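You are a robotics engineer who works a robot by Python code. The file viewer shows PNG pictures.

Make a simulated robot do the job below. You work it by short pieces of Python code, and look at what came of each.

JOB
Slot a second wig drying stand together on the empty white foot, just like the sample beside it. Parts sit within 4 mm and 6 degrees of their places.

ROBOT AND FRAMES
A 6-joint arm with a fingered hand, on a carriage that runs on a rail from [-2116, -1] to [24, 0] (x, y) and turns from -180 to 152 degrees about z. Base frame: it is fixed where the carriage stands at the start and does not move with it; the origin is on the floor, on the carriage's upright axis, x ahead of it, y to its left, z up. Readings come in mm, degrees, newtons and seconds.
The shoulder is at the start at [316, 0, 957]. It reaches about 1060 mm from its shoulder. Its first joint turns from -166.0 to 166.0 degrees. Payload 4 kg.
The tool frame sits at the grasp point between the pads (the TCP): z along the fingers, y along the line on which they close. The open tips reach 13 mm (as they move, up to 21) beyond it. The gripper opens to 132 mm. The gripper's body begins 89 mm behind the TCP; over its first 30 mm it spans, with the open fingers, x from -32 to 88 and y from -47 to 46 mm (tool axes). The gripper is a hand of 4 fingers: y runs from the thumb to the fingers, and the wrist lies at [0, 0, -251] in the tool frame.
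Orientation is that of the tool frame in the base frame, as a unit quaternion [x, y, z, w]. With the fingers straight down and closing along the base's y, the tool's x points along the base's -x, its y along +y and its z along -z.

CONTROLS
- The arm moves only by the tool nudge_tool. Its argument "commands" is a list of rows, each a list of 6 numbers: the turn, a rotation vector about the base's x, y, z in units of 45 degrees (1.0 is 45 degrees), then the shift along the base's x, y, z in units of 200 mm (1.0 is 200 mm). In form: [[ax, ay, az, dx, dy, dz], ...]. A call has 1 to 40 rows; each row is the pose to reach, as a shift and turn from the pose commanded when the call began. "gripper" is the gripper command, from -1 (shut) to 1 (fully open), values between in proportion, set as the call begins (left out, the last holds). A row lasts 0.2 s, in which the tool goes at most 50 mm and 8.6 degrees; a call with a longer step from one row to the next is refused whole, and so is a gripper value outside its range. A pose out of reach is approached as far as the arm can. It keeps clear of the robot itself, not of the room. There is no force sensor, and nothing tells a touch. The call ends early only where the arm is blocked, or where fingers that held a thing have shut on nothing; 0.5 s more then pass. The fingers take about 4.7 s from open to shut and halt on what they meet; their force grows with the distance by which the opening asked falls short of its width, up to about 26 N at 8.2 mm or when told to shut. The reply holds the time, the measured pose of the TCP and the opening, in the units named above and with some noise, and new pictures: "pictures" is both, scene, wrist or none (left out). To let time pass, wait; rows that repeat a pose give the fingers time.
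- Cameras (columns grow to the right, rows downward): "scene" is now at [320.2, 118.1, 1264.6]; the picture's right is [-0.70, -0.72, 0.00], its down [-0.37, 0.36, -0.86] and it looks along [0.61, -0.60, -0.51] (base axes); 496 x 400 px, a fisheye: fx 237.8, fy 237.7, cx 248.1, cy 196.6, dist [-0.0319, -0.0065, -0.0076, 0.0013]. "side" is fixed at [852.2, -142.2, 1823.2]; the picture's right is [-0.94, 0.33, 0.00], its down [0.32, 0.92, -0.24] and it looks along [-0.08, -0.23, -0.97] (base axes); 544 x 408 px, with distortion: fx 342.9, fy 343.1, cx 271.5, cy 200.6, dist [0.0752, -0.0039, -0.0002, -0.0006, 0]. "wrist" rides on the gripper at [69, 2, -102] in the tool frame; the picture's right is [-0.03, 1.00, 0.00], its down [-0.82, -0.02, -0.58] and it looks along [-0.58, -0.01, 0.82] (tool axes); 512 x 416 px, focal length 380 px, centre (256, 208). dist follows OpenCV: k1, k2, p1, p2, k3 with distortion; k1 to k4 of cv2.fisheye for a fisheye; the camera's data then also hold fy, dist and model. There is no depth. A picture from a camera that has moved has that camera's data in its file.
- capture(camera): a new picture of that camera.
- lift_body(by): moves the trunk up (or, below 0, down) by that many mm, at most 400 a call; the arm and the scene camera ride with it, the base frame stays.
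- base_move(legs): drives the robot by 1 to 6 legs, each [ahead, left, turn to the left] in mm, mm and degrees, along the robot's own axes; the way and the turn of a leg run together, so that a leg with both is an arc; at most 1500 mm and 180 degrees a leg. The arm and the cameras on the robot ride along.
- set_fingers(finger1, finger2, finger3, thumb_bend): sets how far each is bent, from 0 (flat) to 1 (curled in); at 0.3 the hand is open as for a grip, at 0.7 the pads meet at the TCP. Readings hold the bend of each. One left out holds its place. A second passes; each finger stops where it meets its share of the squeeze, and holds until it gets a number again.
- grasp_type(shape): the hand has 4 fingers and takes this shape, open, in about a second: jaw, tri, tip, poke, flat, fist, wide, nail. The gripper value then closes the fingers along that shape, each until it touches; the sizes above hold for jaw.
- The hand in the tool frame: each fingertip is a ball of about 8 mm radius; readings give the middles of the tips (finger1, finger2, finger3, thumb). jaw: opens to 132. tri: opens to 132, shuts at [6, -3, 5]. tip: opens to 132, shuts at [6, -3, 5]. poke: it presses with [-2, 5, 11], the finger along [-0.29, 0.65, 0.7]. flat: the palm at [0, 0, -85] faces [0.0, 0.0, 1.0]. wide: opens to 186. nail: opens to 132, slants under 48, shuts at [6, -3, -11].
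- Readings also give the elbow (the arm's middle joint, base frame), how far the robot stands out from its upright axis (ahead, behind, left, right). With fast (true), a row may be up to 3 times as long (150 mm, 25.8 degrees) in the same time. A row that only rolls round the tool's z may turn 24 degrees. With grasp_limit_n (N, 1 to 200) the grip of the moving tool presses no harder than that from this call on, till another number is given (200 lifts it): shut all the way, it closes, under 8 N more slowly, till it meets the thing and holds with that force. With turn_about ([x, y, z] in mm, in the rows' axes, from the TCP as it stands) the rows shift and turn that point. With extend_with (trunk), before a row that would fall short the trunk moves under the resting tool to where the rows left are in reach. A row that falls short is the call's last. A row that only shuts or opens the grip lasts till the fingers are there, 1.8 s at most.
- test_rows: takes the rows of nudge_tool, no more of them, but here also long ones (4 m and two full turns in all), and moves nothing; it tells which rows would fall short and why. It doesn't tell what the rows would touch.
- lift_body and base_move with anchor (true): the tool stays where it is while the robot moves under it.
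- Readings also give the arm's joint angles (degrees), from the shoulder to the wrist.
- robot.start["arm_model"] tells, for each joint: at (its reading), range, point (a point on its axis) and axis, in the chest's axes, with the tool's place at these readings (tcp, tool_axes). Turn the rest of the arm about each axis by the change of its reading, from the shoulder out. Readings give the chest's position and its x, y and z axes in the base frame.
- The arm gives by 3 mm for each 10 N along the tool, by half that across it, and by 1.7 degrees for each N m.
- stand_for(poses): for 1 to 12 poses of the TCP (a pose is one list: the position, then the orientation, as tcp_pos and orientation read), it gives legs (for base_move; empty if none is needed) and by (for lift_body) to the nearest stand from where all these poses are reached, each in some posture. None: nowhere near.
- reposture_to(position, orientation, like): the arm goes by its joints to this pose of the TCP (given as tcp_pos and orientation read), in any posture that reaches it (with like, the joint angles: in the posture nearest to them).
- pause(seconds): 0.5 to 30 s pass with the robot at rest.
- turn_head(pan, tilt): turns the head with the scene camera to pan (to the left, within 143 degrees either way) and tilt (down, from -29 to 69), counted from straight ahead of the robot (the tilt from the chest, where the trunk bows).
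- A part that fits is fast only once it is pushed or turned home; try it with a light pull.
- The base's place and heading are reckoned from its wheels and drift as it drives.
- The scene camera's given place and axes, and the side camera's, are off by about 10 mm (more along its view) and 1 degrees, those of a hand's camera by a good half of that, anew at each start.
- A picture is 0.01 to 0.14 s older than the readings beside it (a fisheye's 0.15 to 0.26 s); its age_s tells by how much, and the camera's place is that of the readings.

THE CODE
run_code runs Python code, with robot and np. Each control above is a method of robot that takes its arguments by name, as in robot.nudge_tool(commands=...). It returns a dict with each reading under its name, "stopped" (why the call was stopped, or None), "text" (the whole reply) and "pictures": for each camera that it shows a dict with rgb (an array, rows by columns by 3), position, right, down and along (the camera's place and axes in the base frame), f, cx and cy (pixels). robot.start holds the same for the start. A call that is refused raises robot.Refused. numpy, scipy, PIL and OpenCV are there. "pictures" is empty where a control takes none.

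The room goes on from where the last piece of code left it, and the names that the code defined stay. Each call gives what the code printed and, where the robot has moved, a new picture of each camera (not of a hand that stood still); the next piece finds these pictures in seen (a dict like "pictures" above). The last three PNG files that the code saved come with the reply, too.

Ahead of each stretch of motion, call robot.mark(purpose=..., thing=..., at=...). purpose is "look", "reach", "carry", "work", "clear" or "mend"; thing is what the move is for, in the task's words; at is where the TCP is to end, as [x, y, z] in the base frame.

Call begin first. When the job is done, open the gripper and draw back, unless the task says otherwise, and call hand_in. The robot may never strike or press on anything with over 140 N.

Request:
begin()

```text
The code runs in /workdir/runs/start0.
clock: 0.0
tcp_pos: [393.3, -335.7, 1131.7]
orientation: [0.0, 1.0, -0.001, 0.0]
gripper_width: 131.9
shape: jaw
bend: [0.3, 0.3, 0.3, 0.3]
fingertips: [[17.6, 73.7, 4.8], [-17.5, 74.4, 4.8], [-18.1, -73.7, 6.1], [17.8, -73.5, 4.7]]
joint angles: [77.0, -9.9, 0.0, 106.0, 0.0, 84.0, -167.0]
elbow: [310.4, 33.5, 1383.0]
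trunk travel left (down, up): [-272.0, 357.0]
robot x, y, heading: [-1.9, -0.8, -0.2]
stands out: [441.0, 2346.0, 238.0, 419.0]
chest position: [316.2, 0.4, 957.9]
chest axes: [[1.0, 0.0, 0.0], [0.0, 1.0, 0.0], [0.0, 0.0, 1.0]]
head pan, tilt: [-44.3, 30.9]
at 0 s; pictures: scene, wrist, side
```

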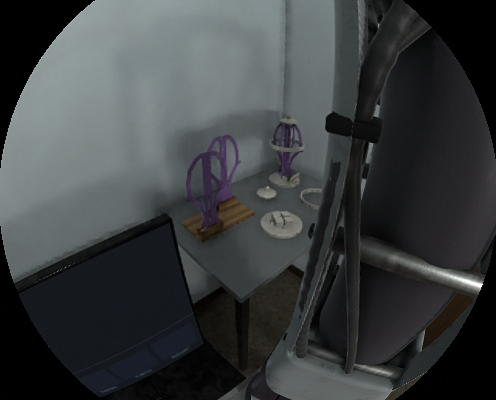

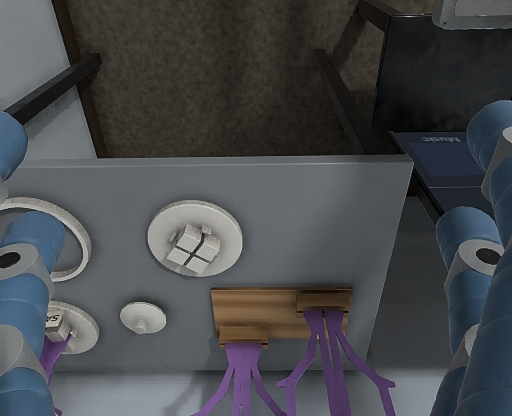

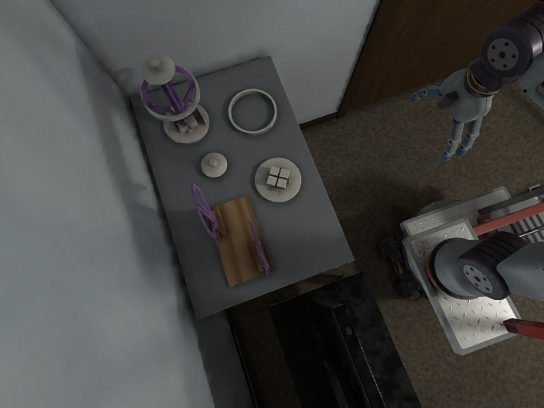

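```python
import cv2, json
from PIL import Image
S=robot.start
print({k:v for k,v in S.items() if k not in('pictures','text')})
for k,p in S['pictures'].items():
    print(k,{a:b for a,b in p.items() if a!='rgb'})
def crop(p,box,sc,name):
    im=p['rgb'] if isinstance(p,dict) else p
    x0,y0,x1,y1=box
    c=cv2.resize(np.ascontiguousarray(im[y0:y1,x0:x1]),None,fx=sc,fy=sc,interpolation=cv2.INTER_CUBIC)
    Image.fromarray(np.clip(c,0,255).astype(np.uint8)).save(name)
crop(S['pictures']['scene'],(165,100,335,260),6,'a.png')
crop(S['pictures']['side'],(120,40,340,310),4,'b.png')
crop(S['pictures']['wrist'],(0,180,420,416),3,'c.png')
```

```text
{'stopped': None, 'clock': 0.0, 'tcp_pos': [393.3, -335.7, 1131.7], 'orientation': [0.0, 1.0, -0.001, 0.0], 'gripper_width': 131.9, 'shape': 'jaw', 'bend': [0.3, 0.3, 0.3, 0.3], 'fingertips': [[17.6, 73.7, 4.8], [-17.5, 74.4, 4.8], [-18.1, -73.7, 6.1], [17.8, -73.5, 4.7]], 'joint angles': [77.0, -9.9, 0.0, 106.0, 0.0, 84.0, -167.0], 'elbow': [310.4, 33.5, 1383.0], 'trunk travel left (down, up)': [-272.0, 357.0], 'robot x, y, heading': [-1.9, -0.8, -0.2], 'stands out': [441.0, 2346.0, 238.0, 419.0], 'chest position': [316.2, 0.4, 957.9], 'chest axes': [[1.0, 0.0, 0.0], [0.0, 1.0, 0.0], [0.0, 0.0, 1.0]], 'head pan, tilt': [-44.3, 30.9], 'arm_model': {'at': [77.0, -9.92, 0.0, 105.95, 0.0, 83.97, -166.99], 'range': [[-164.0, 164.0], [-84.0, 118.0], [0.0, 0.0], [2.0, 147.0], [-164.0, 164.0], [-115.0, 115.0], [-172.0, 172.0]], 'point': [[0.0, 0.0, -162.5], [0.0, 0.0, 0.0], [-4.9, 21.3, 125.3], [-7.6, 32.7, 424.6], [20.3, -88.0, 451.7], [77.5, -335.7, 424.9], [77.5, -335.7, 354.9]], 'axis': [[0.0, 0.0, -1.0], [0.9744, 0.225, 0.0], [0.0, 0.0, 0.0], [0.9744, 0.225, 0.0], [0.2238, -0.969, -0.1051], [0.9744, 0.225, -0.0001], [0.0, 0.0, -1.0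]], 'slides': [False, False, False, False, False, False, False], 'tcp': [77.5, -335.7, 173.5], 'tool_axes': [[-1.0, 0.0, 0.0], [0.0, 1.0, 0.0], [0.0, 0.0, -1.0]]}}
scene {'position': array([ 320.2,  118.1, 1264.6]), 'right': array([-0.6978, -0.7163,  0.    ]), 'down': array([-0.3678,  0.3583, -0.8581]), 'along': array([ 0.6146, -0.5988, -0.5135]), 'f': 237.8, 'cx': 248.1, 'cy': 196.6, 'fy': 237.7, 'dist': array([-0.0319, -0.0065, -0.0076,  0.0013]), 'model': 'fisheye', 'age_s': 0.17}
wrist {'position': array([ 326.1, -334.6, 1232.5]), 'right': array([ 2.680e-02,  9.997e-01, -4.000e-04]), 'down': array([ 0.8162, -0.0217,  0.5774]), 'along': array([ 0.5771, -0.0158, -0.8165]), 'f': 380.2, 'cx': 256.0, 'cy': 208.0, 'age_s': 0.025}
side {'position': array([ 852.2, -142.2, 1823.2]), 'right': array([-0.9433,  0.332 ,  0.    ]), 'down': array([ 0.3223,  0.9158, -0.2396]), 'along': array([-0.0795, -0.226 , -0.9709]), 'f': 342.9, 'cx': 271.5, 'cy': 200.6, 'fy': 343.1, 'dist': array([ 0.0752, -0.0039, -0.0002, -0.0006,  0.    ]), 'model': 'radial', 'age_s': 0.039}
at 0 s; pictures: a.png, b.png, c.png
```

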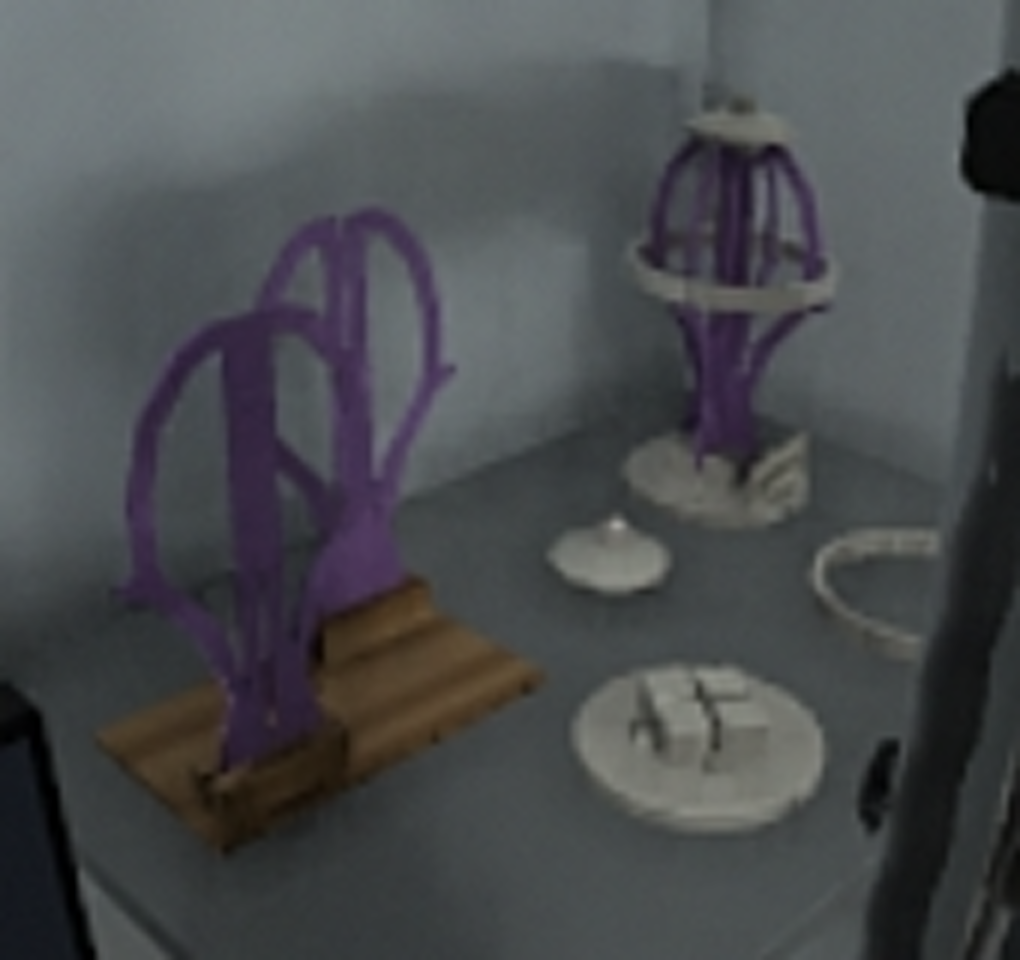

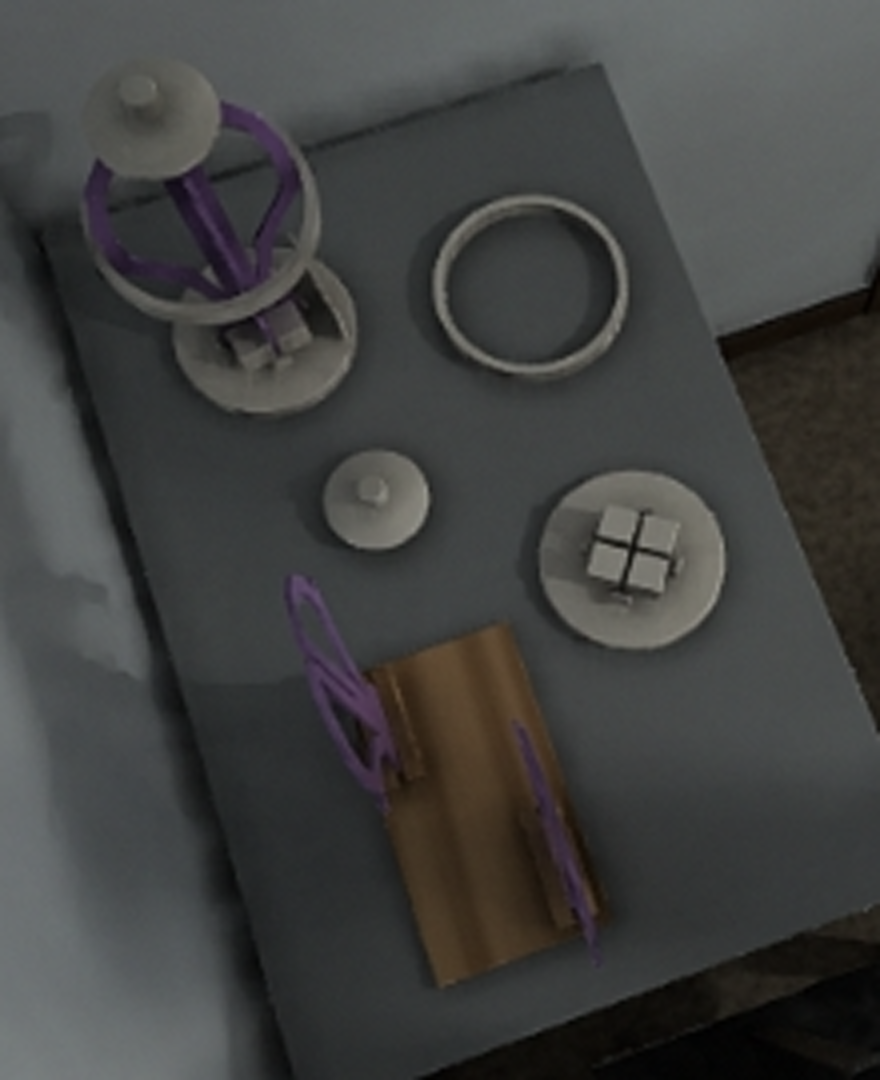

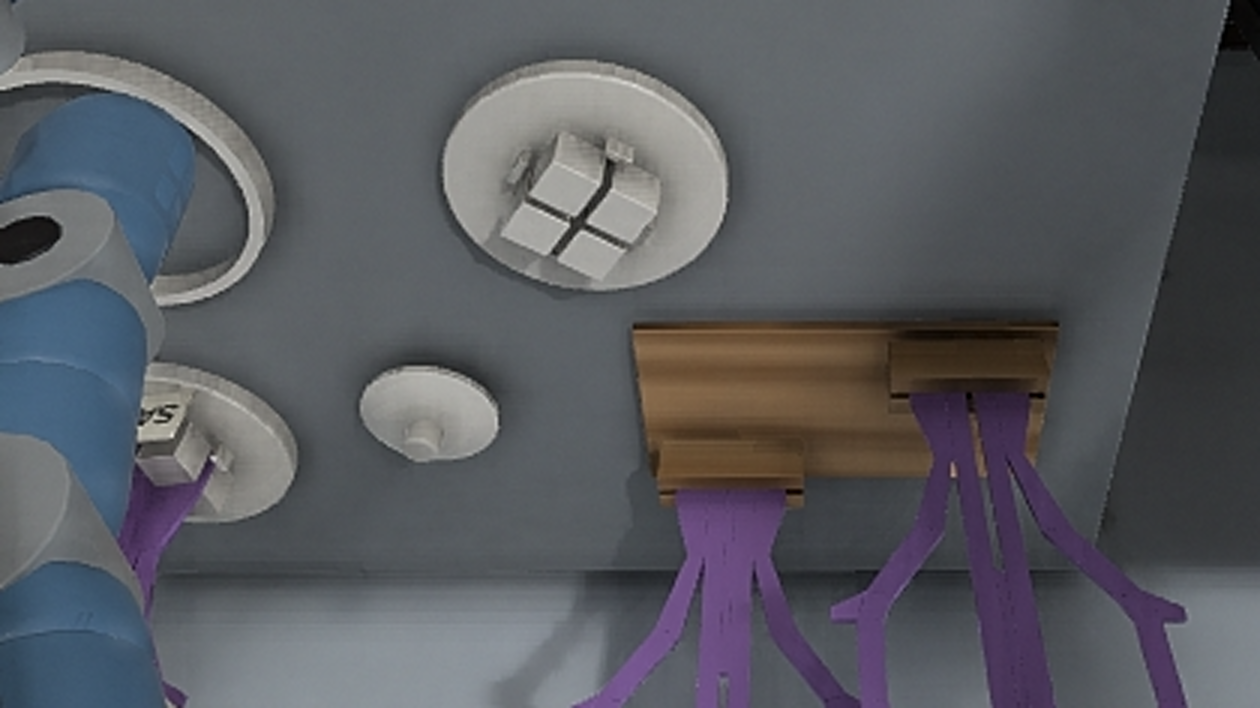

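```python
from scipy.spatial.transform import Rotation as Ro
from scipy.optimize import least_squares
np.set_printoptions(precision=2,suppress=True,linewidth=160)
def Rm(p):
    R=np.array([p['right'],p['down'],p['along']],float)
    u,s,vt=np.linalg.svd(R); return u@vt
def proj(p,X):
    X=np.atleast_2d(np.array(X,float))
    c=(X-np.array(p['position']))@Rm(p).T
    x=c[:,0]/c[:,2];y=c[:,1]/c[:,2]
    m=p.get('model')
    if m=='fisheye':
        r=np.hypot(c[:,0],c[:,1]);th=np.arctan2(r,c[:,2]);k=p['dist']
        td=th*(1+k[0]*th**2+k[1]*th**4+k[2]*th**6+k[3]*th**8)
        x=c[:,0]/np.maximum(r,1e-9)*td;y=c[:,1]/np.maximum(r,1e-9)*td
    elif m=='radial':
        k1,k2,p1,p2,k3=p['dist'];r2=x*x+y*y;d=1+k1*r2+k2*r2*r2+k3*r2**3
        x,y=x*d+2*p1*x*y+p2*(r2+2*x*x),y*d+p1*(r2+2*y*y)+2*p2*x*y
    return np.stack([p['f']*x+p['cx'],p.get('fy',p['f'])*y+p['cy']],1)
def ray(p,uv):
    uv=np.atleast_2d(np.array(uv,float))
    K=np.array([[p['f'],0,p['cx']],[0,p.get('fy',p['f']),p['cy']],[0,0,1]])
    m=p.get('model')
    if m=='fisheye': n=cv2.fisheye.undistortPoints(uv.reshape(-1,1,2),K,np.array(p['dist'],float)).reshape(-1,2)
    elif m=='radial': n=cv2.undistortPoints(uv.reshape(-1,1,2),K,np.array(p['dist'],float)).reshape(-1,2)
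    else: n=(uv-[p['cx'],p['cy']])/p['f']
    d=np.c_[n,np.ones(len(n))]@Rm(p)
    return d/np.linalg.norm(d,axis=1,keepdims=True)
def onz(p,uv,z):
    d=ray(p,uv);o=np.array(p['position']);return o+d*((z-o[2])/d[:,2])[:,None]
def onplane(p,uv,P0,n):
    d=ray(p,uv);o=np.array(p['position']);n=np.array(n,float)
    return o+d*(((np.array(P0)-o)@n)/(d@n))[:,None]
def tri(obs):
    A=np.zeros((3,3));b=np.zeros(3)
    for p,uv in obs:
        d=ray(p,uv)[0];M=np.eye(3)-np.outer(d,d);A+=M;b+=M@np.array(p['position'])
    X=np.linalg.solve(A,b)
    return X,[np.round(proj(p,X)[0]-uv,1) for p,uv in obs]
def avg(cam,n=6):
    ims=[];ps=[];rs=[]
    for i in range(n):
        r=robot.capture(camera=cam);p=r['pictures'][cam];ims.append(p['rgb'].astype(np.float32));ps.append(p);rs.append(r)
    q=dict(ps[-1]);q['rgb']=np.mean(ims,0)
    for k in('position','right','down','along'): q[k]=np.mean([p[k] for p in ps],0)
    if 'tcp_pos' in rs[0]:
        q['tcp']=np.mean([r['tcp_pos'] for r in rs],0)
        q['R']=Ro.from_quat([r['orientation'] for r in rs]).mean().as_matrix()
    q['last']={k:v for k,v in rs[-1].items() if k!='pictures'}
    return q
sc0=avg('scene');sd0=avg('side');w0=avg('wrist')
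print(w0['last'])
print(w0['position'],w0.get('tcp'))
def gam(p,g=0.7): return 255*(np.clip(p['rgb'],0,255)/255)**g
crop(gam(sc0),(165,100,335,260),6,'a.png')
crop(gam(sd0),(120,40,340,310),4,'b.png')
crop(w0,(100,180,420,416),4,'c.png')
f=lambda x,y,b,s:((x+.5)/s-.5+b[0],(y+.5)/s-.5+b[1])
A_=lambda x,y:f(x,y,(165,100),6);B_=lambda x,y:f(x,y,(120,40),4);C_=lambda x,y:f(x,y,(0,180),3)
print('foot cross',tri([(sc0,A_(705,699)),(sd0,B_(634,548)),(w0,C_(579,222))]))
print('cap knob',tri([(sc0,A_(615,521)),(sd0,B_(372,489)),(w0,C_(421,447))]))
print('board corner',tri([(sc0,A_(546,675)),(sd0,B_(508,622)),(w0,C_(634,327))]))
print('B ledge',tri([(sc0,A_(118,592)),(sd0,B_(599,965)),(w0,C_(1185,620))]))
print('table corner',tri([(sc0,(240,296)),(sd0,(354,260)),(w0,(413,161))]))
```

```text
{'stopped': None, 'text': 'taken', 'taken': ''}
[ 326.1 -334.6 1232.5] None
foot cross (array([ 724.14, -446.41,  781.96]), [array([ 0.6, -1.6]), array([-0.4,  1.8]), array([-0.7, -3.1])])
cap knob (array([ 903.63, -564.19,  785.63]), [array([ 0.1, -1.1]), array([-0.2,  0.7]), array([ 0.2, -2.4])])
board corner (array([ 837.39, -430.39,  751.31]), [array([ 0.9, -1.5]), array([-0.4,  1.8]), array([-0.1, -2.6])])
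B ledge (array([ 854.58, -149.88,  927.03]), [array([ 0.6, -2.7]), array([0.2, 2.1]), array([-1.5, -5.3])])
table corner (array([ 589.57, -122.41,  753.12]), [array([ 2. , -0.8]), array([0.6, 2.7]), array([-2.6,  0.3])])
at 0 s; pictures: a.png, b.png, c.png
```

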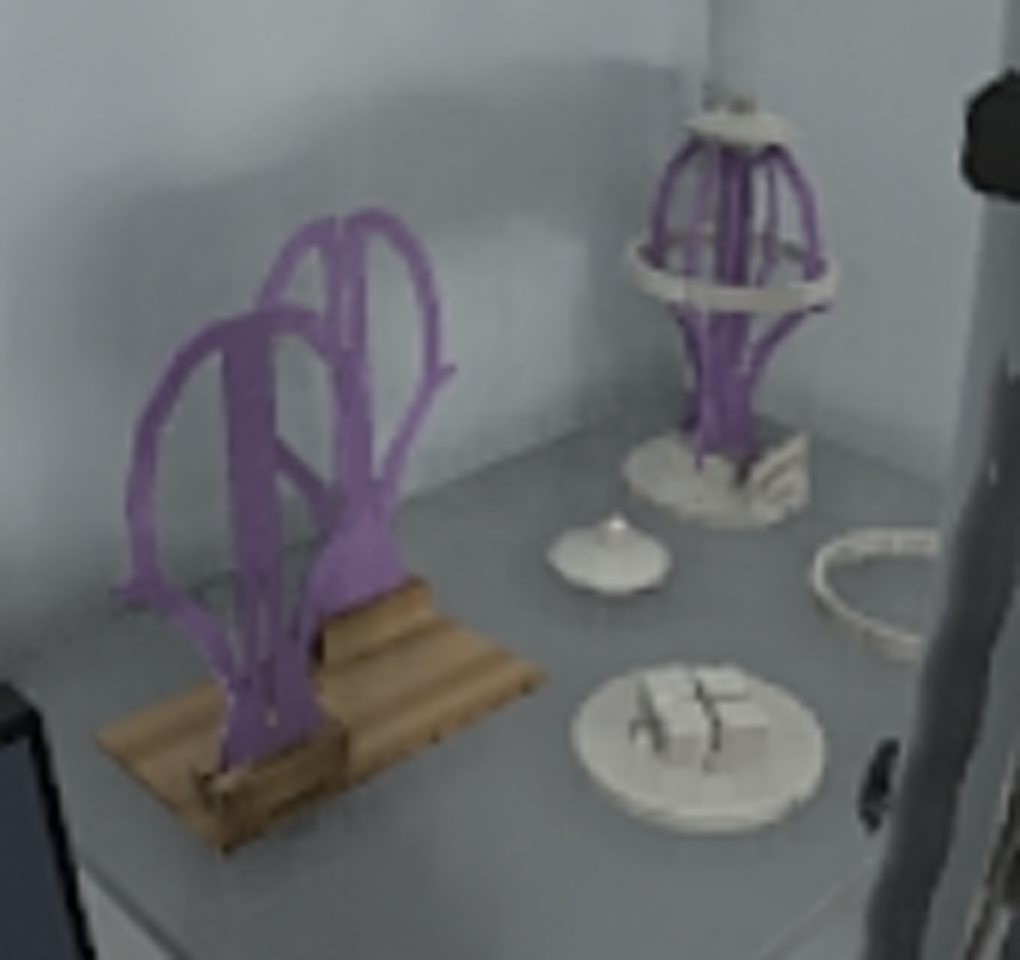

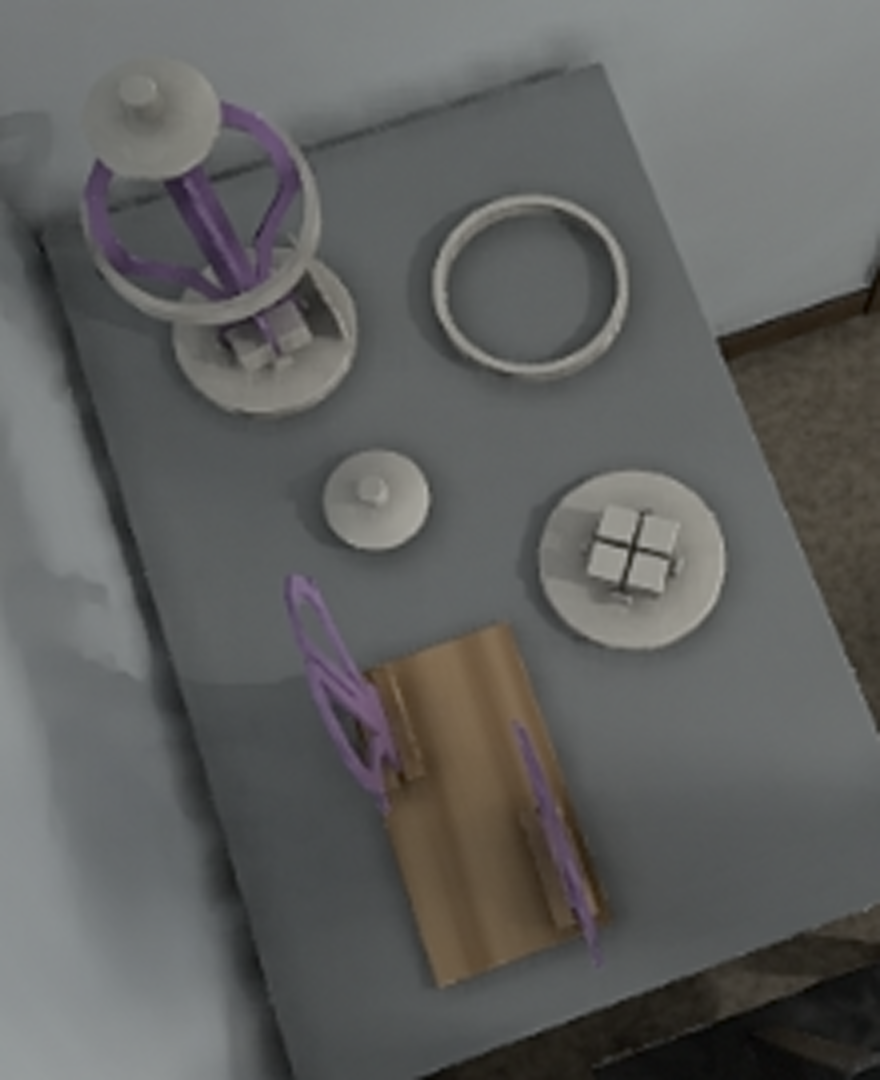

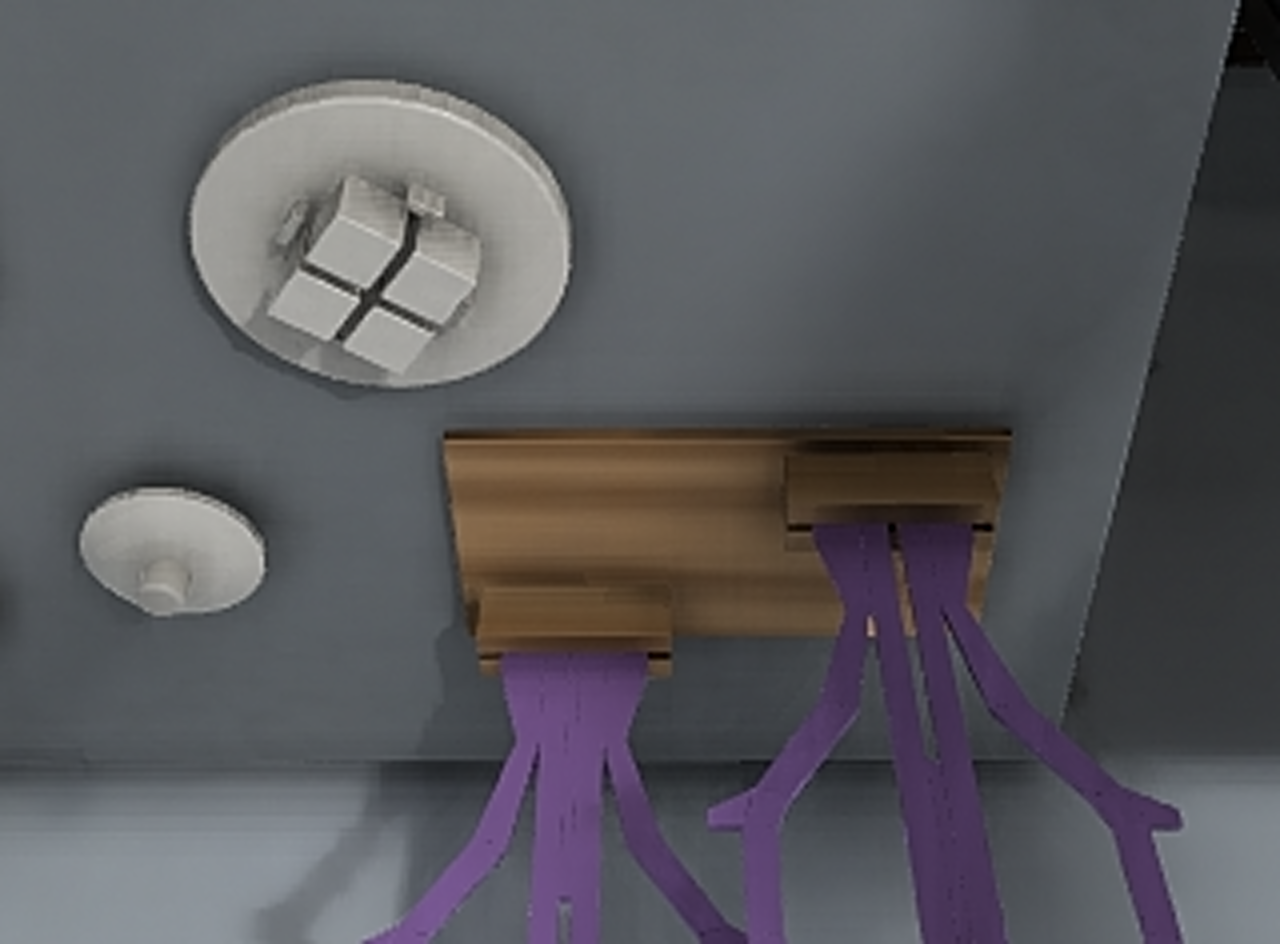

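```python
D_=lambda x,y:f(x,y,(100,180),4)
print('foot top corners',onz(w0,[D_(336,216),D_(474,284),D_(403,373),D_(268,312),D_(371,297)],782))
print('foot disc',onz(w0,[D_(191,230),D_(570,250),D_(370,97),D_(400,386)],755))
print('B top',tri([(sc0,A_(248,316)),(sd0,B_(565,855))]))
print('A top',tri([(sc0,A_(340,216)),(sd0,B_(308,655))]))
print('sample knob',tri([(sc0,A_(741,99)),(sd0,B_(138,92))]))
print('A base',tri([(sc0,A_(358,602)),(sd0,B_(386,728)),(w0,D_(575,655))]))
print('B base',tri([(sc0,A_(272,750)),(sd0,B_(562,860)),(w0,D_(893,526))]))
print('ring',onz(sd0,[B_(432,285),B_(629,285),B_(530,194),B_(530,374)],760))
print('table',onz(sd0,[B_(603,63),B_(38,228),(195,319),(354,260)],746))
print('TV top corner',tri([(sc0,(168,215)),(sd0,(338,305))]))
for nm,x,pts in(('B',855,[(814,526),(972,526),(710,826),(1182,826),(931,760),(843,610),(945,610)]),('A',945,[(502,655),(648,655),(565,902)])):
    print(nm,onplane(w0,[D_(*p) for p in pts],[x,0,0],[1,0,0]))
def Rdown(yaw):
    # tool z down; camera looks toward azimuth yaw (tool -x points to yaw)
    return Ro.from_euler('z',yaw,degrees=True).as_matrix()@np.diag([-1.,1,-1])
def pose(p,R): return [float(v) for v in p]+[float(v) for v in Ro.from_matrix(R).as_quat()]
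P=[pose([945,-378,1040],Rdown(-90)),pose([945,-378,1120],Rdown(-90)),pose([855,-235,1040],Rdown(-90)),pose([724,-446,1040],Rdown(-30)),pose([724,-446,1380],Rdown(-120)),pose([904,-564,775],Rdown(-30)),pose([740,-690,755],Rdown(-30))]
print(robot.stand_for(poses=P)['text'])
crop(gam(sd0),(0,0,544,408),2,'a.png');crop(gam(sc0),(0,0,496,400),2,'b.png')
```

```text
foot top corners [[ 689.42 -454.86  782.  ]
 [ 725.21 -405.2   782.  ]
 [ 773.19 -438.61  782.  ]
 [ 737.89 -488.78  782.  ]
 [ 730.98 -446.63  782.  ]]
foot disc [[ 716.93 -522.01  755.  ]
 [ 731.64 -368.46  755.  ]
 [ 653.32 -441.11  755.  ]
 [ 807.91 -447.05  755.  ]]
B top (array([ 847.86, -222.64, 1038.53]), [array([-2.5,  0.4]), array([ 0.7, -3. ])])
A top (array([ 957.68, -375.8 , 1034.07]), [array([ 0.8, -0.2]), array([-0.3,  1.1])])
sample knob (array([ 950.07, -750.79, 1056.02]), [array([ 0.6, -0.2]), array([-0.4,  1.1])])
A base (array([ 953.31, -373.92,  781.78]), [array([ 1.1, -2. ]), array([-0.7,  1.7]), array([ 1. , -3.9])])
B base (array([ 857.5 , -231.85,  787.57]), [array([ 1. , -2.2]), array([-0.3,  2.2]), array([-0.2, -3.8])])
ring [[ 801.42 -734.42  760.  ]
 [ 643.76 -679.41  760.  ]
 [ 695.63 -787.88  760.  ]
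 [ 749.09 -630.36  760.  ]]
table [[ 590.93 -896.31  746.  ]
 [1102.11 -900.54  746.  ]
 [1095.9  -128.83  746.  ]
 [ 586.47 -130.49  746.  ]]
TV top corner (array([722.61, -43.35, 979.97]), [array([ 3.2, -0.5]), array([0. , 3.3])])
B [[ 855.   -267.17  797.21]
 [ 855.   -199.14  798.69]
 [ 855.   -318.32  932.  ]
 [ 855.   -149.18  934.51]
 [ 855.   -234.57  907.52]
 [ 855.   -259.65  840.52]
 [ 855.   -218.05  841.34]]
A [[ 945.   -409.46  795.71]
 [ 945.   -340.82  796.98]
 [ 945.   -375.98  912.21]]
legs: None
by: None
at 0 s; pictures: scene, wrist, side, a.png, b.png
```

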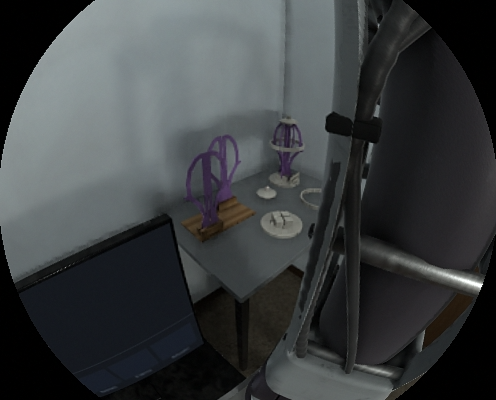

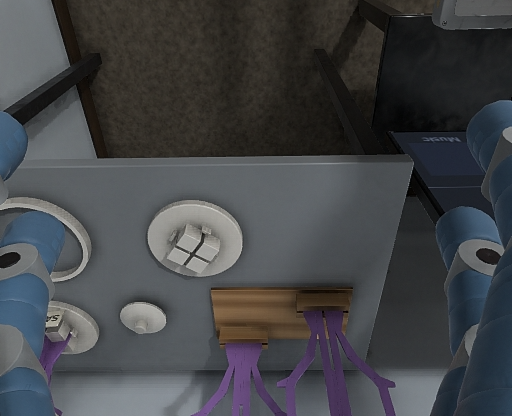

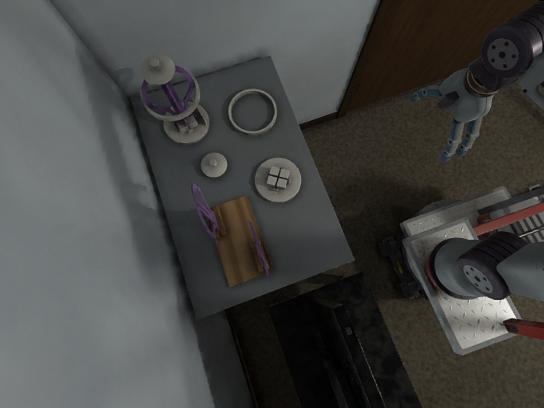

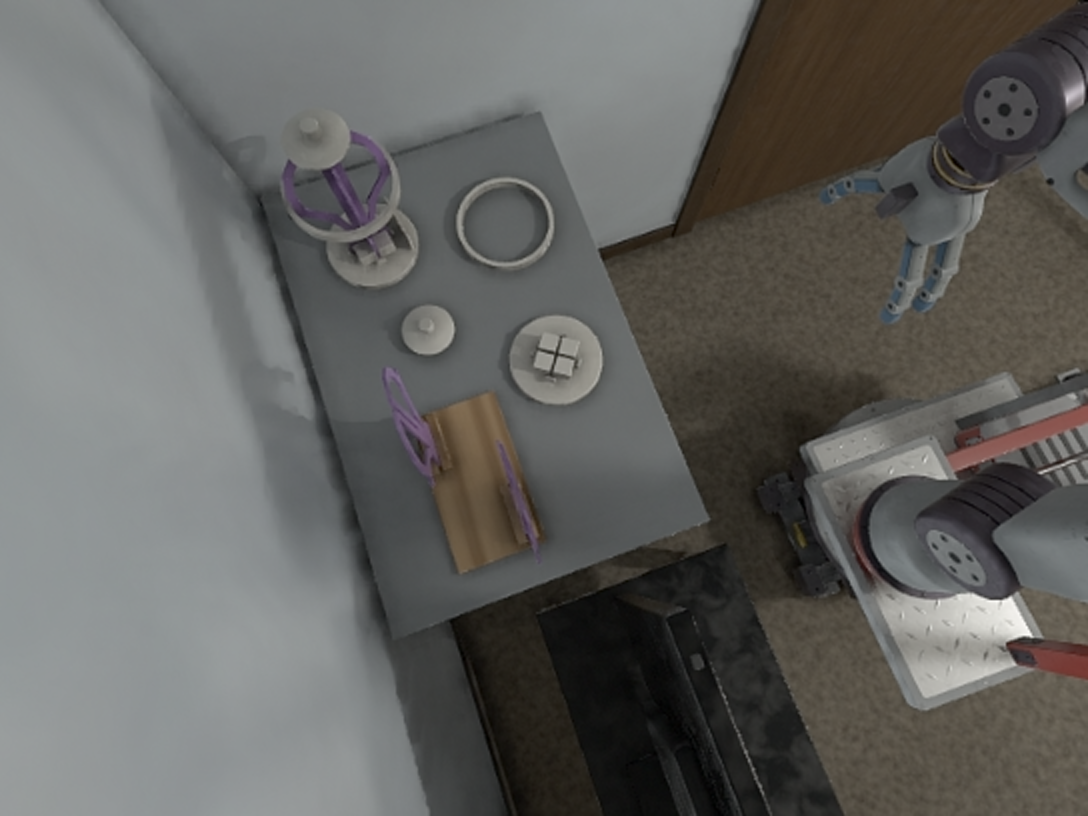

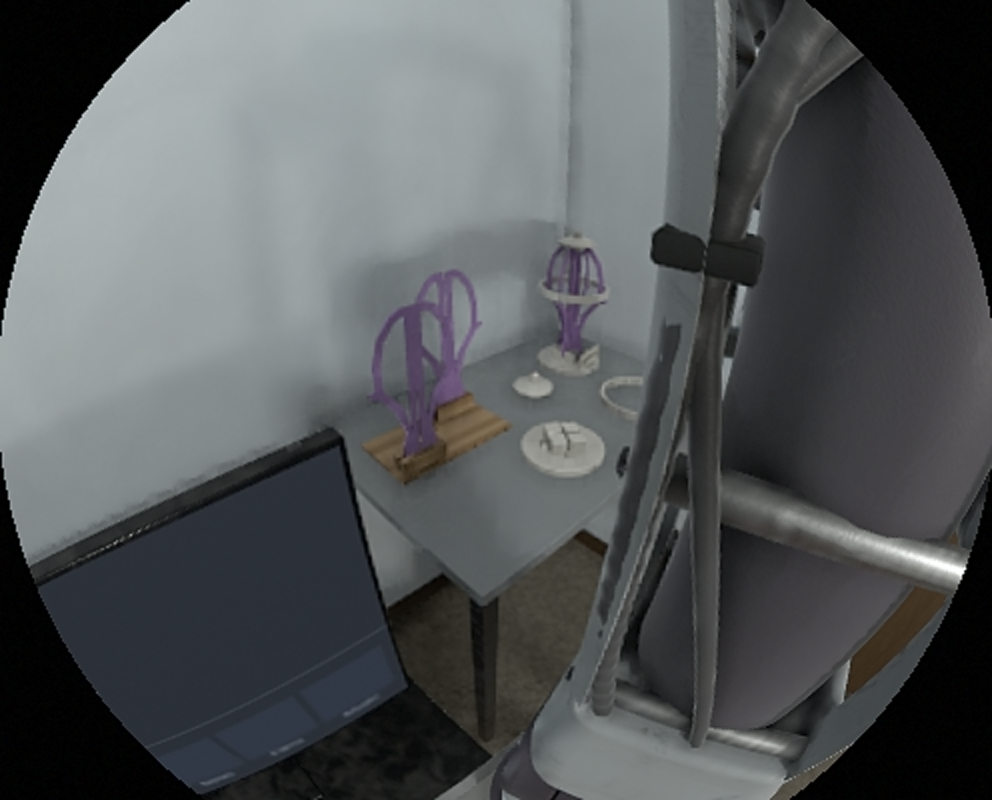

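```python
AM=S['arm_model']
def fk(q):
    R=np.eye(3);t=np.zeros(3)
    for i in range(7):
        a=np.array(AM['axis'][i]);
        if np.linalg.norm(a)<.5: continue
        Ri=Ro.from_rotvec(a/np.linalg.norm(a)*np.radians(q[i]-AM['at'][i])).as_matrix();p=np.array(AM['point'][i])
        t=R@(p-Ri@p)+t;R=R@Ri
    return R@np.array(AM['tcp'])+t,R@np.array(AM['tool_axes']).T
pt=np.array(AM['point']);print(np.linalg.norm(pt[3]-pt[1]),np.linalg.norm(pt[5]-pt[3]))
names=['A','Aup','B','footA','footBup','cap','ring']
for idx in ([0],[1],[2],[3],[4],[5],[6],[0,1,2,3],[0,1,2,3,4],[5,6],[3,5,6]):
    r=robot.stand_for(poses=[P[i] for i in idx]);print([names[i] for i in idx],r['text'].replace('\n',' '))
```

```text
425.9251225274227 378.1013885190055
['A'] legs: [[26.9, 0.0, 0.0], [0.0, 0.0, -15.0]] by: 100.0
['Aup'] legs: None by: None
['B'] legs: [[26.9, 0.0, 0.0]] by: 100.0
['footA'] legs: [[26.9, 0.0, 0.0]] by: 100.0
['footBup'] legs: [[26.9, 0.0, 0.0], [0.0, 0.0, -15.0]] by: 200.0
['cap'] legs: [[26.9, 0.0, 0.0], [0.0, 0.0, -30.0]] by: 0.0
['ring'] legs: [[26.9, 0.0, 0.0], [0.0, 0.0, -30.0]] by: 0.0
['A', 'Aup', 'B', 'footA'] legs: None by: None
['A', 'Aup', 'B', 'footA', 'footBup'] legs: None by: None
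['cap', 'ring'] legs: [[26.9, 0.0, 0.0], [0.0, 0.0, -30.0]] by: 0.0
['footA', 'cap', 'ring'] legs: [[26.9, 0.0, 0.0], [0.0, 0.0, -30.0]] by: 0.0
at 0 s; pictures: scene, wrist, side
```

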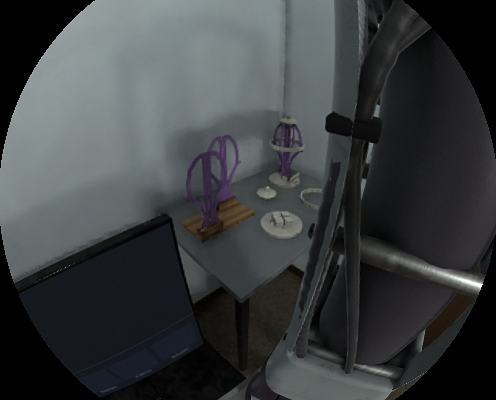

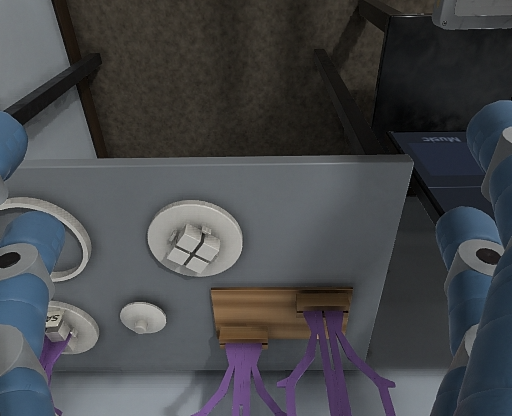

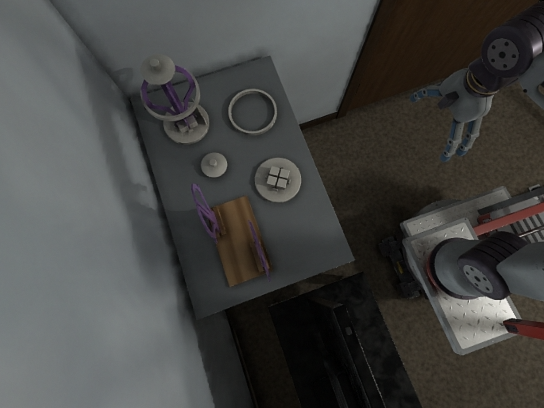

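```python
p0=np.array(S['tcp_pos']);R0=Ro.from_quat(S['orientation']).as_matrix()
def row(p,R,p0,R0): return list(Ro.from_matrix(R@R0.T).as_rotvec(degrees=True)/45)+list((np.array(p)-p0)/200)
for n,pp in zip(names,P):
    r=robot.test_rows(commands=[row(pp[:3],Ro.from_quat(pp[3:]).as_matrix(),p0,R0)]);print(n,r['text'])
for z in(1060,1080,1100,1150):
  for yaw in(-90,90): print(z,yaw,robot.stand_for(poses=[pose([950,-376,z],Rdown(yaw))])['text'].replace('\n',' '))
```

```text
A every row is in reach
fingertips at the last pose, as now bent (base frame): [[1020.0, -360.0, 1034.0], [1020.0, -396.0, 1034.0], [872.0, -396.0, 1034.0], [872.0, -360.0, 1034.0]]
Aup would fall short: row 1 (row 1: joint 5 at its end (1 is at the shoulder); short by 48.0 mm and 8.0 degrees; no clear posture reaches the last pose from here; it does with the tool turned by [0.0, -30.0, 0.0] degrees about the base axes; with extend_with the robot looks for a place from which the rows are in reach)
fingertips at the last pose, as now bent (base frame): [[1020.0, -360.0, 1114.0], [1020.0, -396.0, 1114.0], [872.0, -396.0, 1114.0], [872.0, -360.0, 1114.0]]
B every row is in reach
fingertips at the last pose, as now bent (base frame): [[930.0, -217.0, 1034.0], [930.0, -253.0, 1034.0], [782.0, -253.0, 1034.0], [782.0, -217.0, 1034.0]]
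footA every row is in reach
fingertips at the last pose, as now bent (base frame): [[746.0, -373.0, 1034.0], [777.0, -391.0, 1034.0], [703.0, -519.0, 1034.0], [672.0, -501.0, 1034.0]]
footBup would fall short: row 1 (row 1: joint 5 at its end (1 is at the shoulder); short by 151.0 mm and 42.0 degrees; the last pose is in reach with the trunk moved by 250.0 mm; with extend_with the robot looks for a place from which the rows are in reach)
fingertips at the last pose, as now bent (base frame): [[798.0, -467.0, 1374.0], [780.0, -499.0, 1374.0], [652.0, -425.0, 1374.0], [670.0, -393.0, 1374.0]]
cap would fall short: row 1 (row 1: the arm is stretched; short by 19.0 mm and 1.0 degrees; no clear posture reaches the last pose from here; it does with the tool turned by [-15.0, -26.0, 0.0] degrees about the base axes; with extend_with the robot looks for a place from which the rows are in reach)
fingertips at the last pose, as now bent (base frame): [[926.0, -491.0, 769.0], [957.0, -509.0, 769.0], [883.0, -637.0, 769.0], [852.0, -619.0, 769.0]]
ring would fall short: row 1 (row 1: the arm is stretched; short by 10.0 mm and 0.0 degrees; no clear posture reaches the last pose from here; it does with the tool turned by [-15.0, -26.0, 0.0] degrees about the base axes; with extend_with the robot looks for a place from which the rows are in reach)
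fingertips at the last pose, as now bent (base frame): [[762.0, -617.0, 749.0], [793.0, -635.0, 749.0], [719.0, -763.0, 749.0], [688.0, -745.0, 749.0]]
1060 -90 legs: [[26.9, 0.0, 0.0], [0.0, 0.0, -15.0]] by: 100.0
1060 90 legs: [[26.9, 0.0, 0.0], [0.0, 0.0, -15.0]] by: 100.0
1080 -90 legs: [[26.9, 0.0, 0.0], [0.0, 0.0, -15.0]] by: 100.0
1080 90 legs: [[26.9, 0.0, 0.0], [0.0, 0.0, -15.0]] by: 100.0
1100 -90 legs: None by: None
1100 90 legs: None by: None
1150 -90 legs: None by: None
1150 90 legs: None by: None
at 0 s; pictures: scene, wrist, side
```

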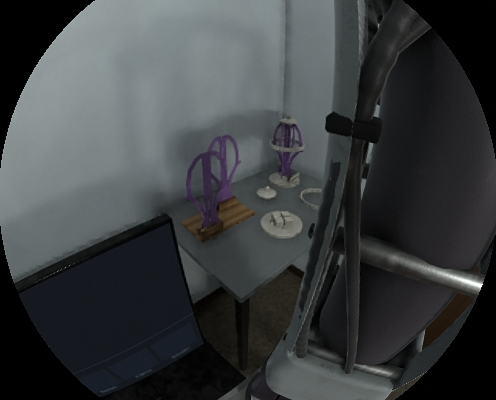

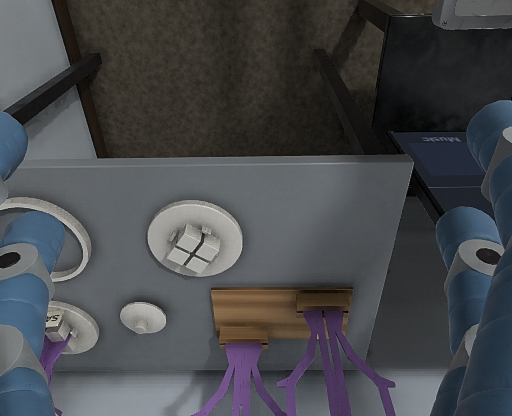

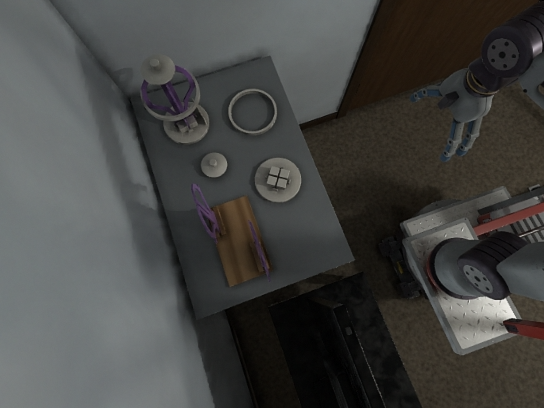

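```python
print('tv stand corner',tri([(sc0,(247,378)),(sd0,(362,272)),(w0,(388,16))]))
print('platform right front',tri([(sd0,(403,238)),(w0,(433,28))]))
for z in (550,650): print(onz(sd0,[(403,238),(458,354),(380,243),(403,296)],z))
print(onz(sd0,[(380,243),(403,296)],100))
```

```text
tv stand corner (array([477.91, -56.81, 333.27]), [array([5.2, 0.6]), array([-0. ,  3.3]), array([-0.8,  5.4])])
platform right front (array([ 417.74, -139.07,  757.  ]), [array([1.8, 1. ]), array([-5.1,  3. ])])
[[ 337.89 -143.86  550.  ]
 [ 334.66  266.78  550.  ]
 [ 424.32 -154.28  550.  ]
 [ 425.25   42.25  550.  ]]
[[ 378.29 -143.73  650.  ]
 [ 375.31  234.66  650.  ]
 [ 457.93 -153.33  650.  ]
 [ 458.79   27.77  650.  ]]
[[ 273.09 -158.54  100.  ]
 [ 274.35  107.45  100.  ]]
at 0 s; pictures: none, as the robot has not moved
```

```python
robot.mark(purpose="reach",thing="purple frame with the slot at its top",at=[950,-376,1030])
def show(r,keys=('stopped','tcp_pos','orientation','gripper_width','joint angles')):
    print({k:r.get(k) for k in keys})
r=robot.base_move(legs=[[25,0,-30]])
print(r['text'])
r_b=r;w1=avg('wrist');sc1=avg('scene')
r=robot.lift_body(by=120)
print(r['text'])
r_l=r;w2=avg('wrist');sc2=avg('scene')
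```

```text
clock: 1.9
tcp_pos: [198.3, -487.3, 1130.3]
orientation: [0.258, 0.966, 0.001, 0.0]
gripper_width: 131.9
shape: jaw
bend: [0.3, 0.3, 0.3, 0.3]
fingertips: [[17.6, 73.7, 4.8], [-17.5, 74.4, 4.8], [-18.1, -73.7, 6.1], [17.8, -73.5, 4.7]]
joint angles: [77.0, -9.9, 0.0, 105.9, 0.0, 84.0, -167.0]
elbow: [306.8, -127.3, 1382.2]
trunk travel left (down, up): [-272.0, 357.0]
robot x, y, heading: [25.1, 0.2, -30.0]
stands out: [441.0, 2120.0, 239.0, 1295.0]
chest position: [298.8, -157.6, 956.2]
chest axes: [[0.867, -0.4983, 0.0], [0.4983, 0.867, 0.0], [0.0, 0.0, 1.0]]
head pan, tilt: [-44.3, 30.9]
clock: 3.9
tcp_pos: [197.7, -487.9, 1249.9]
orientation: [0.258, 0.966, 0.001, 0.0]
gripper_width: 131.9
shape: jaw
bend: [0.3, 0.3, 0.3, 0.3]
fingertips: [[17.6, 73.7, 4.8], [-17.5, 74.4, 4.8], [-18.1, -73.7, 6.1], [17.8, -73.5, 4.7]]
joint angles: [72.2, -8.9, 0.0, 104.9, 0.0, 84.0, -162.2]
elbow: [277.1, -117.8, 1500.8]
trunk travel left (down, up): [-392.0, 237.0]
robot x, y, heading: [25.2, 0.2, -30.0]
stands out: [443.0, 2120.0, 239.0, 1295.0]
chest position: [272.7, -142.5, 1076.3]
chest axes: [[0.8668, -0.4986, 0.0], [0.4986, 0.8668, 0.0], [0.0, 0.0, 1.0]]
head pan, tilt: [-44.3, 30.9]
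at 4 s; pictures: scene, wrist, side
```

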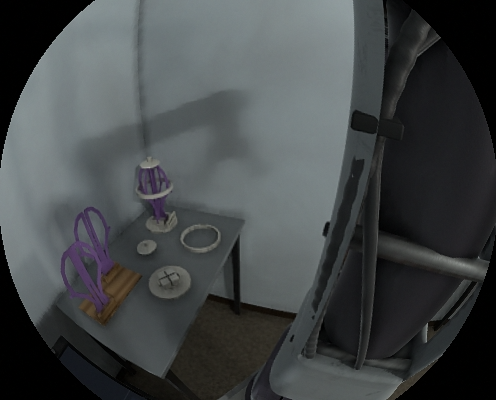

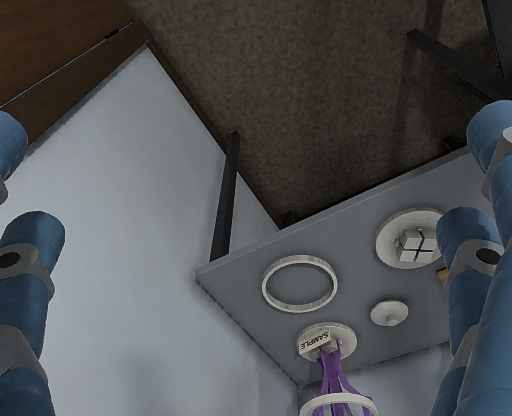

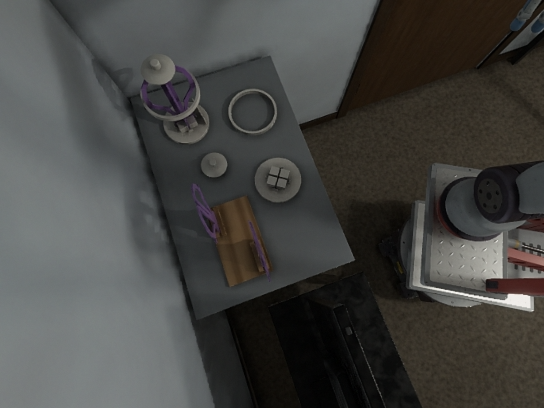

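```python
from scipy.spatial.transform import Slerp
cmd={'p':np.array(r_l['tcp_pos']),'R':Ro.from_quat(r_l['orientation']).as_matrix()}
log=[]
def mkrows(way,v=40,w=7.0,smooth=0):
    # way: list of (p,R); eased, corner-rounded path from the commanded pose
    ps=[cmd['p']]+[np.array(a,float) for a,b in way];Rs=[cmd['R']]+[b for a,b in way]
    T=[0]
    for i in range(1,len(ps)):
        T.append(T[-1]+max(np.linalg.norm(ps[i]-ps[i-1])/v,np.degrees(Ro.from_matrix(Rs[i]@Rs[i-1].T).magnitude())/w,1e-3))
    tt=np.linspace(0,T[-1],600);sl=Slerp(T,Ro.from_matrix(Rs))
    X=np.c_[(sl(tt)*Ro.from_matrix(cmd['R']).inv()).as_rotvec(degrees=True),np.stack([np.interp(tt,T,[p[k] for p in ps]) for k in range(3)],1)-cmd['p']]
    if smooth:
        from scipy.ndimage import gaussian_filter1d
        E=np.r_[2*X[0]-X[:0:-1],X,2*X[-1]-X[-2::-1]]
        X=gaussian_filter1d(E,smooth/T[-1]*600,axis=0)[599:1199]
    n=int(np.ceil(T[-1]))+(2 if T[-1]>1.5 else 0)
    wt=np.ones(n)
    if n>=4: wt[0]=wt[-1]=.33;wt[1]=wt[-2]=.7
    s=np.cumsum(wt)/wt.sum()*T[-1]
    Y=np.stack([np.interp(s,tt,X[:,k]) for k in range(6)],1)
    return (Y/[45,45,45,200,200,200]).tolist()
def go(way,v=40,w=7.0,smooth=0,test=True,**kw):
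    rows=mkrows(way,v,w,smooth)
    if test:
        t=robot.test_rows(commands=rows)['text']
        if not t.startswith('every row'): print('NOT MOVED',t);raise RuntimeError('reach')
    r=robot.nudge_tool(commands=rows,**kw)
    if r['stopped']:
        print('STOPPED',r['text']);cmd['p']=np.array(r['tcp_pos']);cmd['R']=Ro.from_quat(r['orientation']).as_matrix()
    else: cmd['p']=np.array(way[-1][0],float);cmd['R']=way[-1][1]
    e=Ro.from_matrix(Ro.from_quat(r['orientation']).as_matrix()@cmd['R'].T).as_rotvec(degrees=True)
    print('tcp',r['tcp_pos'],'err',np.array(r['tcp_pos'])-cmd['p'],e,'w',r['gripper_width'],'q',r['joint angles'],'chest',r['chest position'])
    log.append((dict(cmd),r));return r
V={}
def snap(n,cams=('wrist','scene','side'),k=6):
    for c in cams:
        q=avg(c,k);q['cmd']=dict(cmd);q['r']=log[-1][1] if log else None;V[c+str(n)]=q
r=robot.turn_head(pan=-10,tilt=36)
r=go([([520,-440,1150],Rdown(-20))])
snap(3)
crop(V['wrist3'],(0,0,512,416),2.5,'a.png')
```

```text
tcp [521.4, -441.1, 1151.8] err [ 1.4 -1.1  1.8] [ 0.    0.   -0.04] w 131.9 q [20.3, -2.4, 0.0, 113.6, 0.0, 68.8, -120.2] chest [272.7, -142.6, 1076.3]
at 8 s; pictures: scene, wrist, side, a.png
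```

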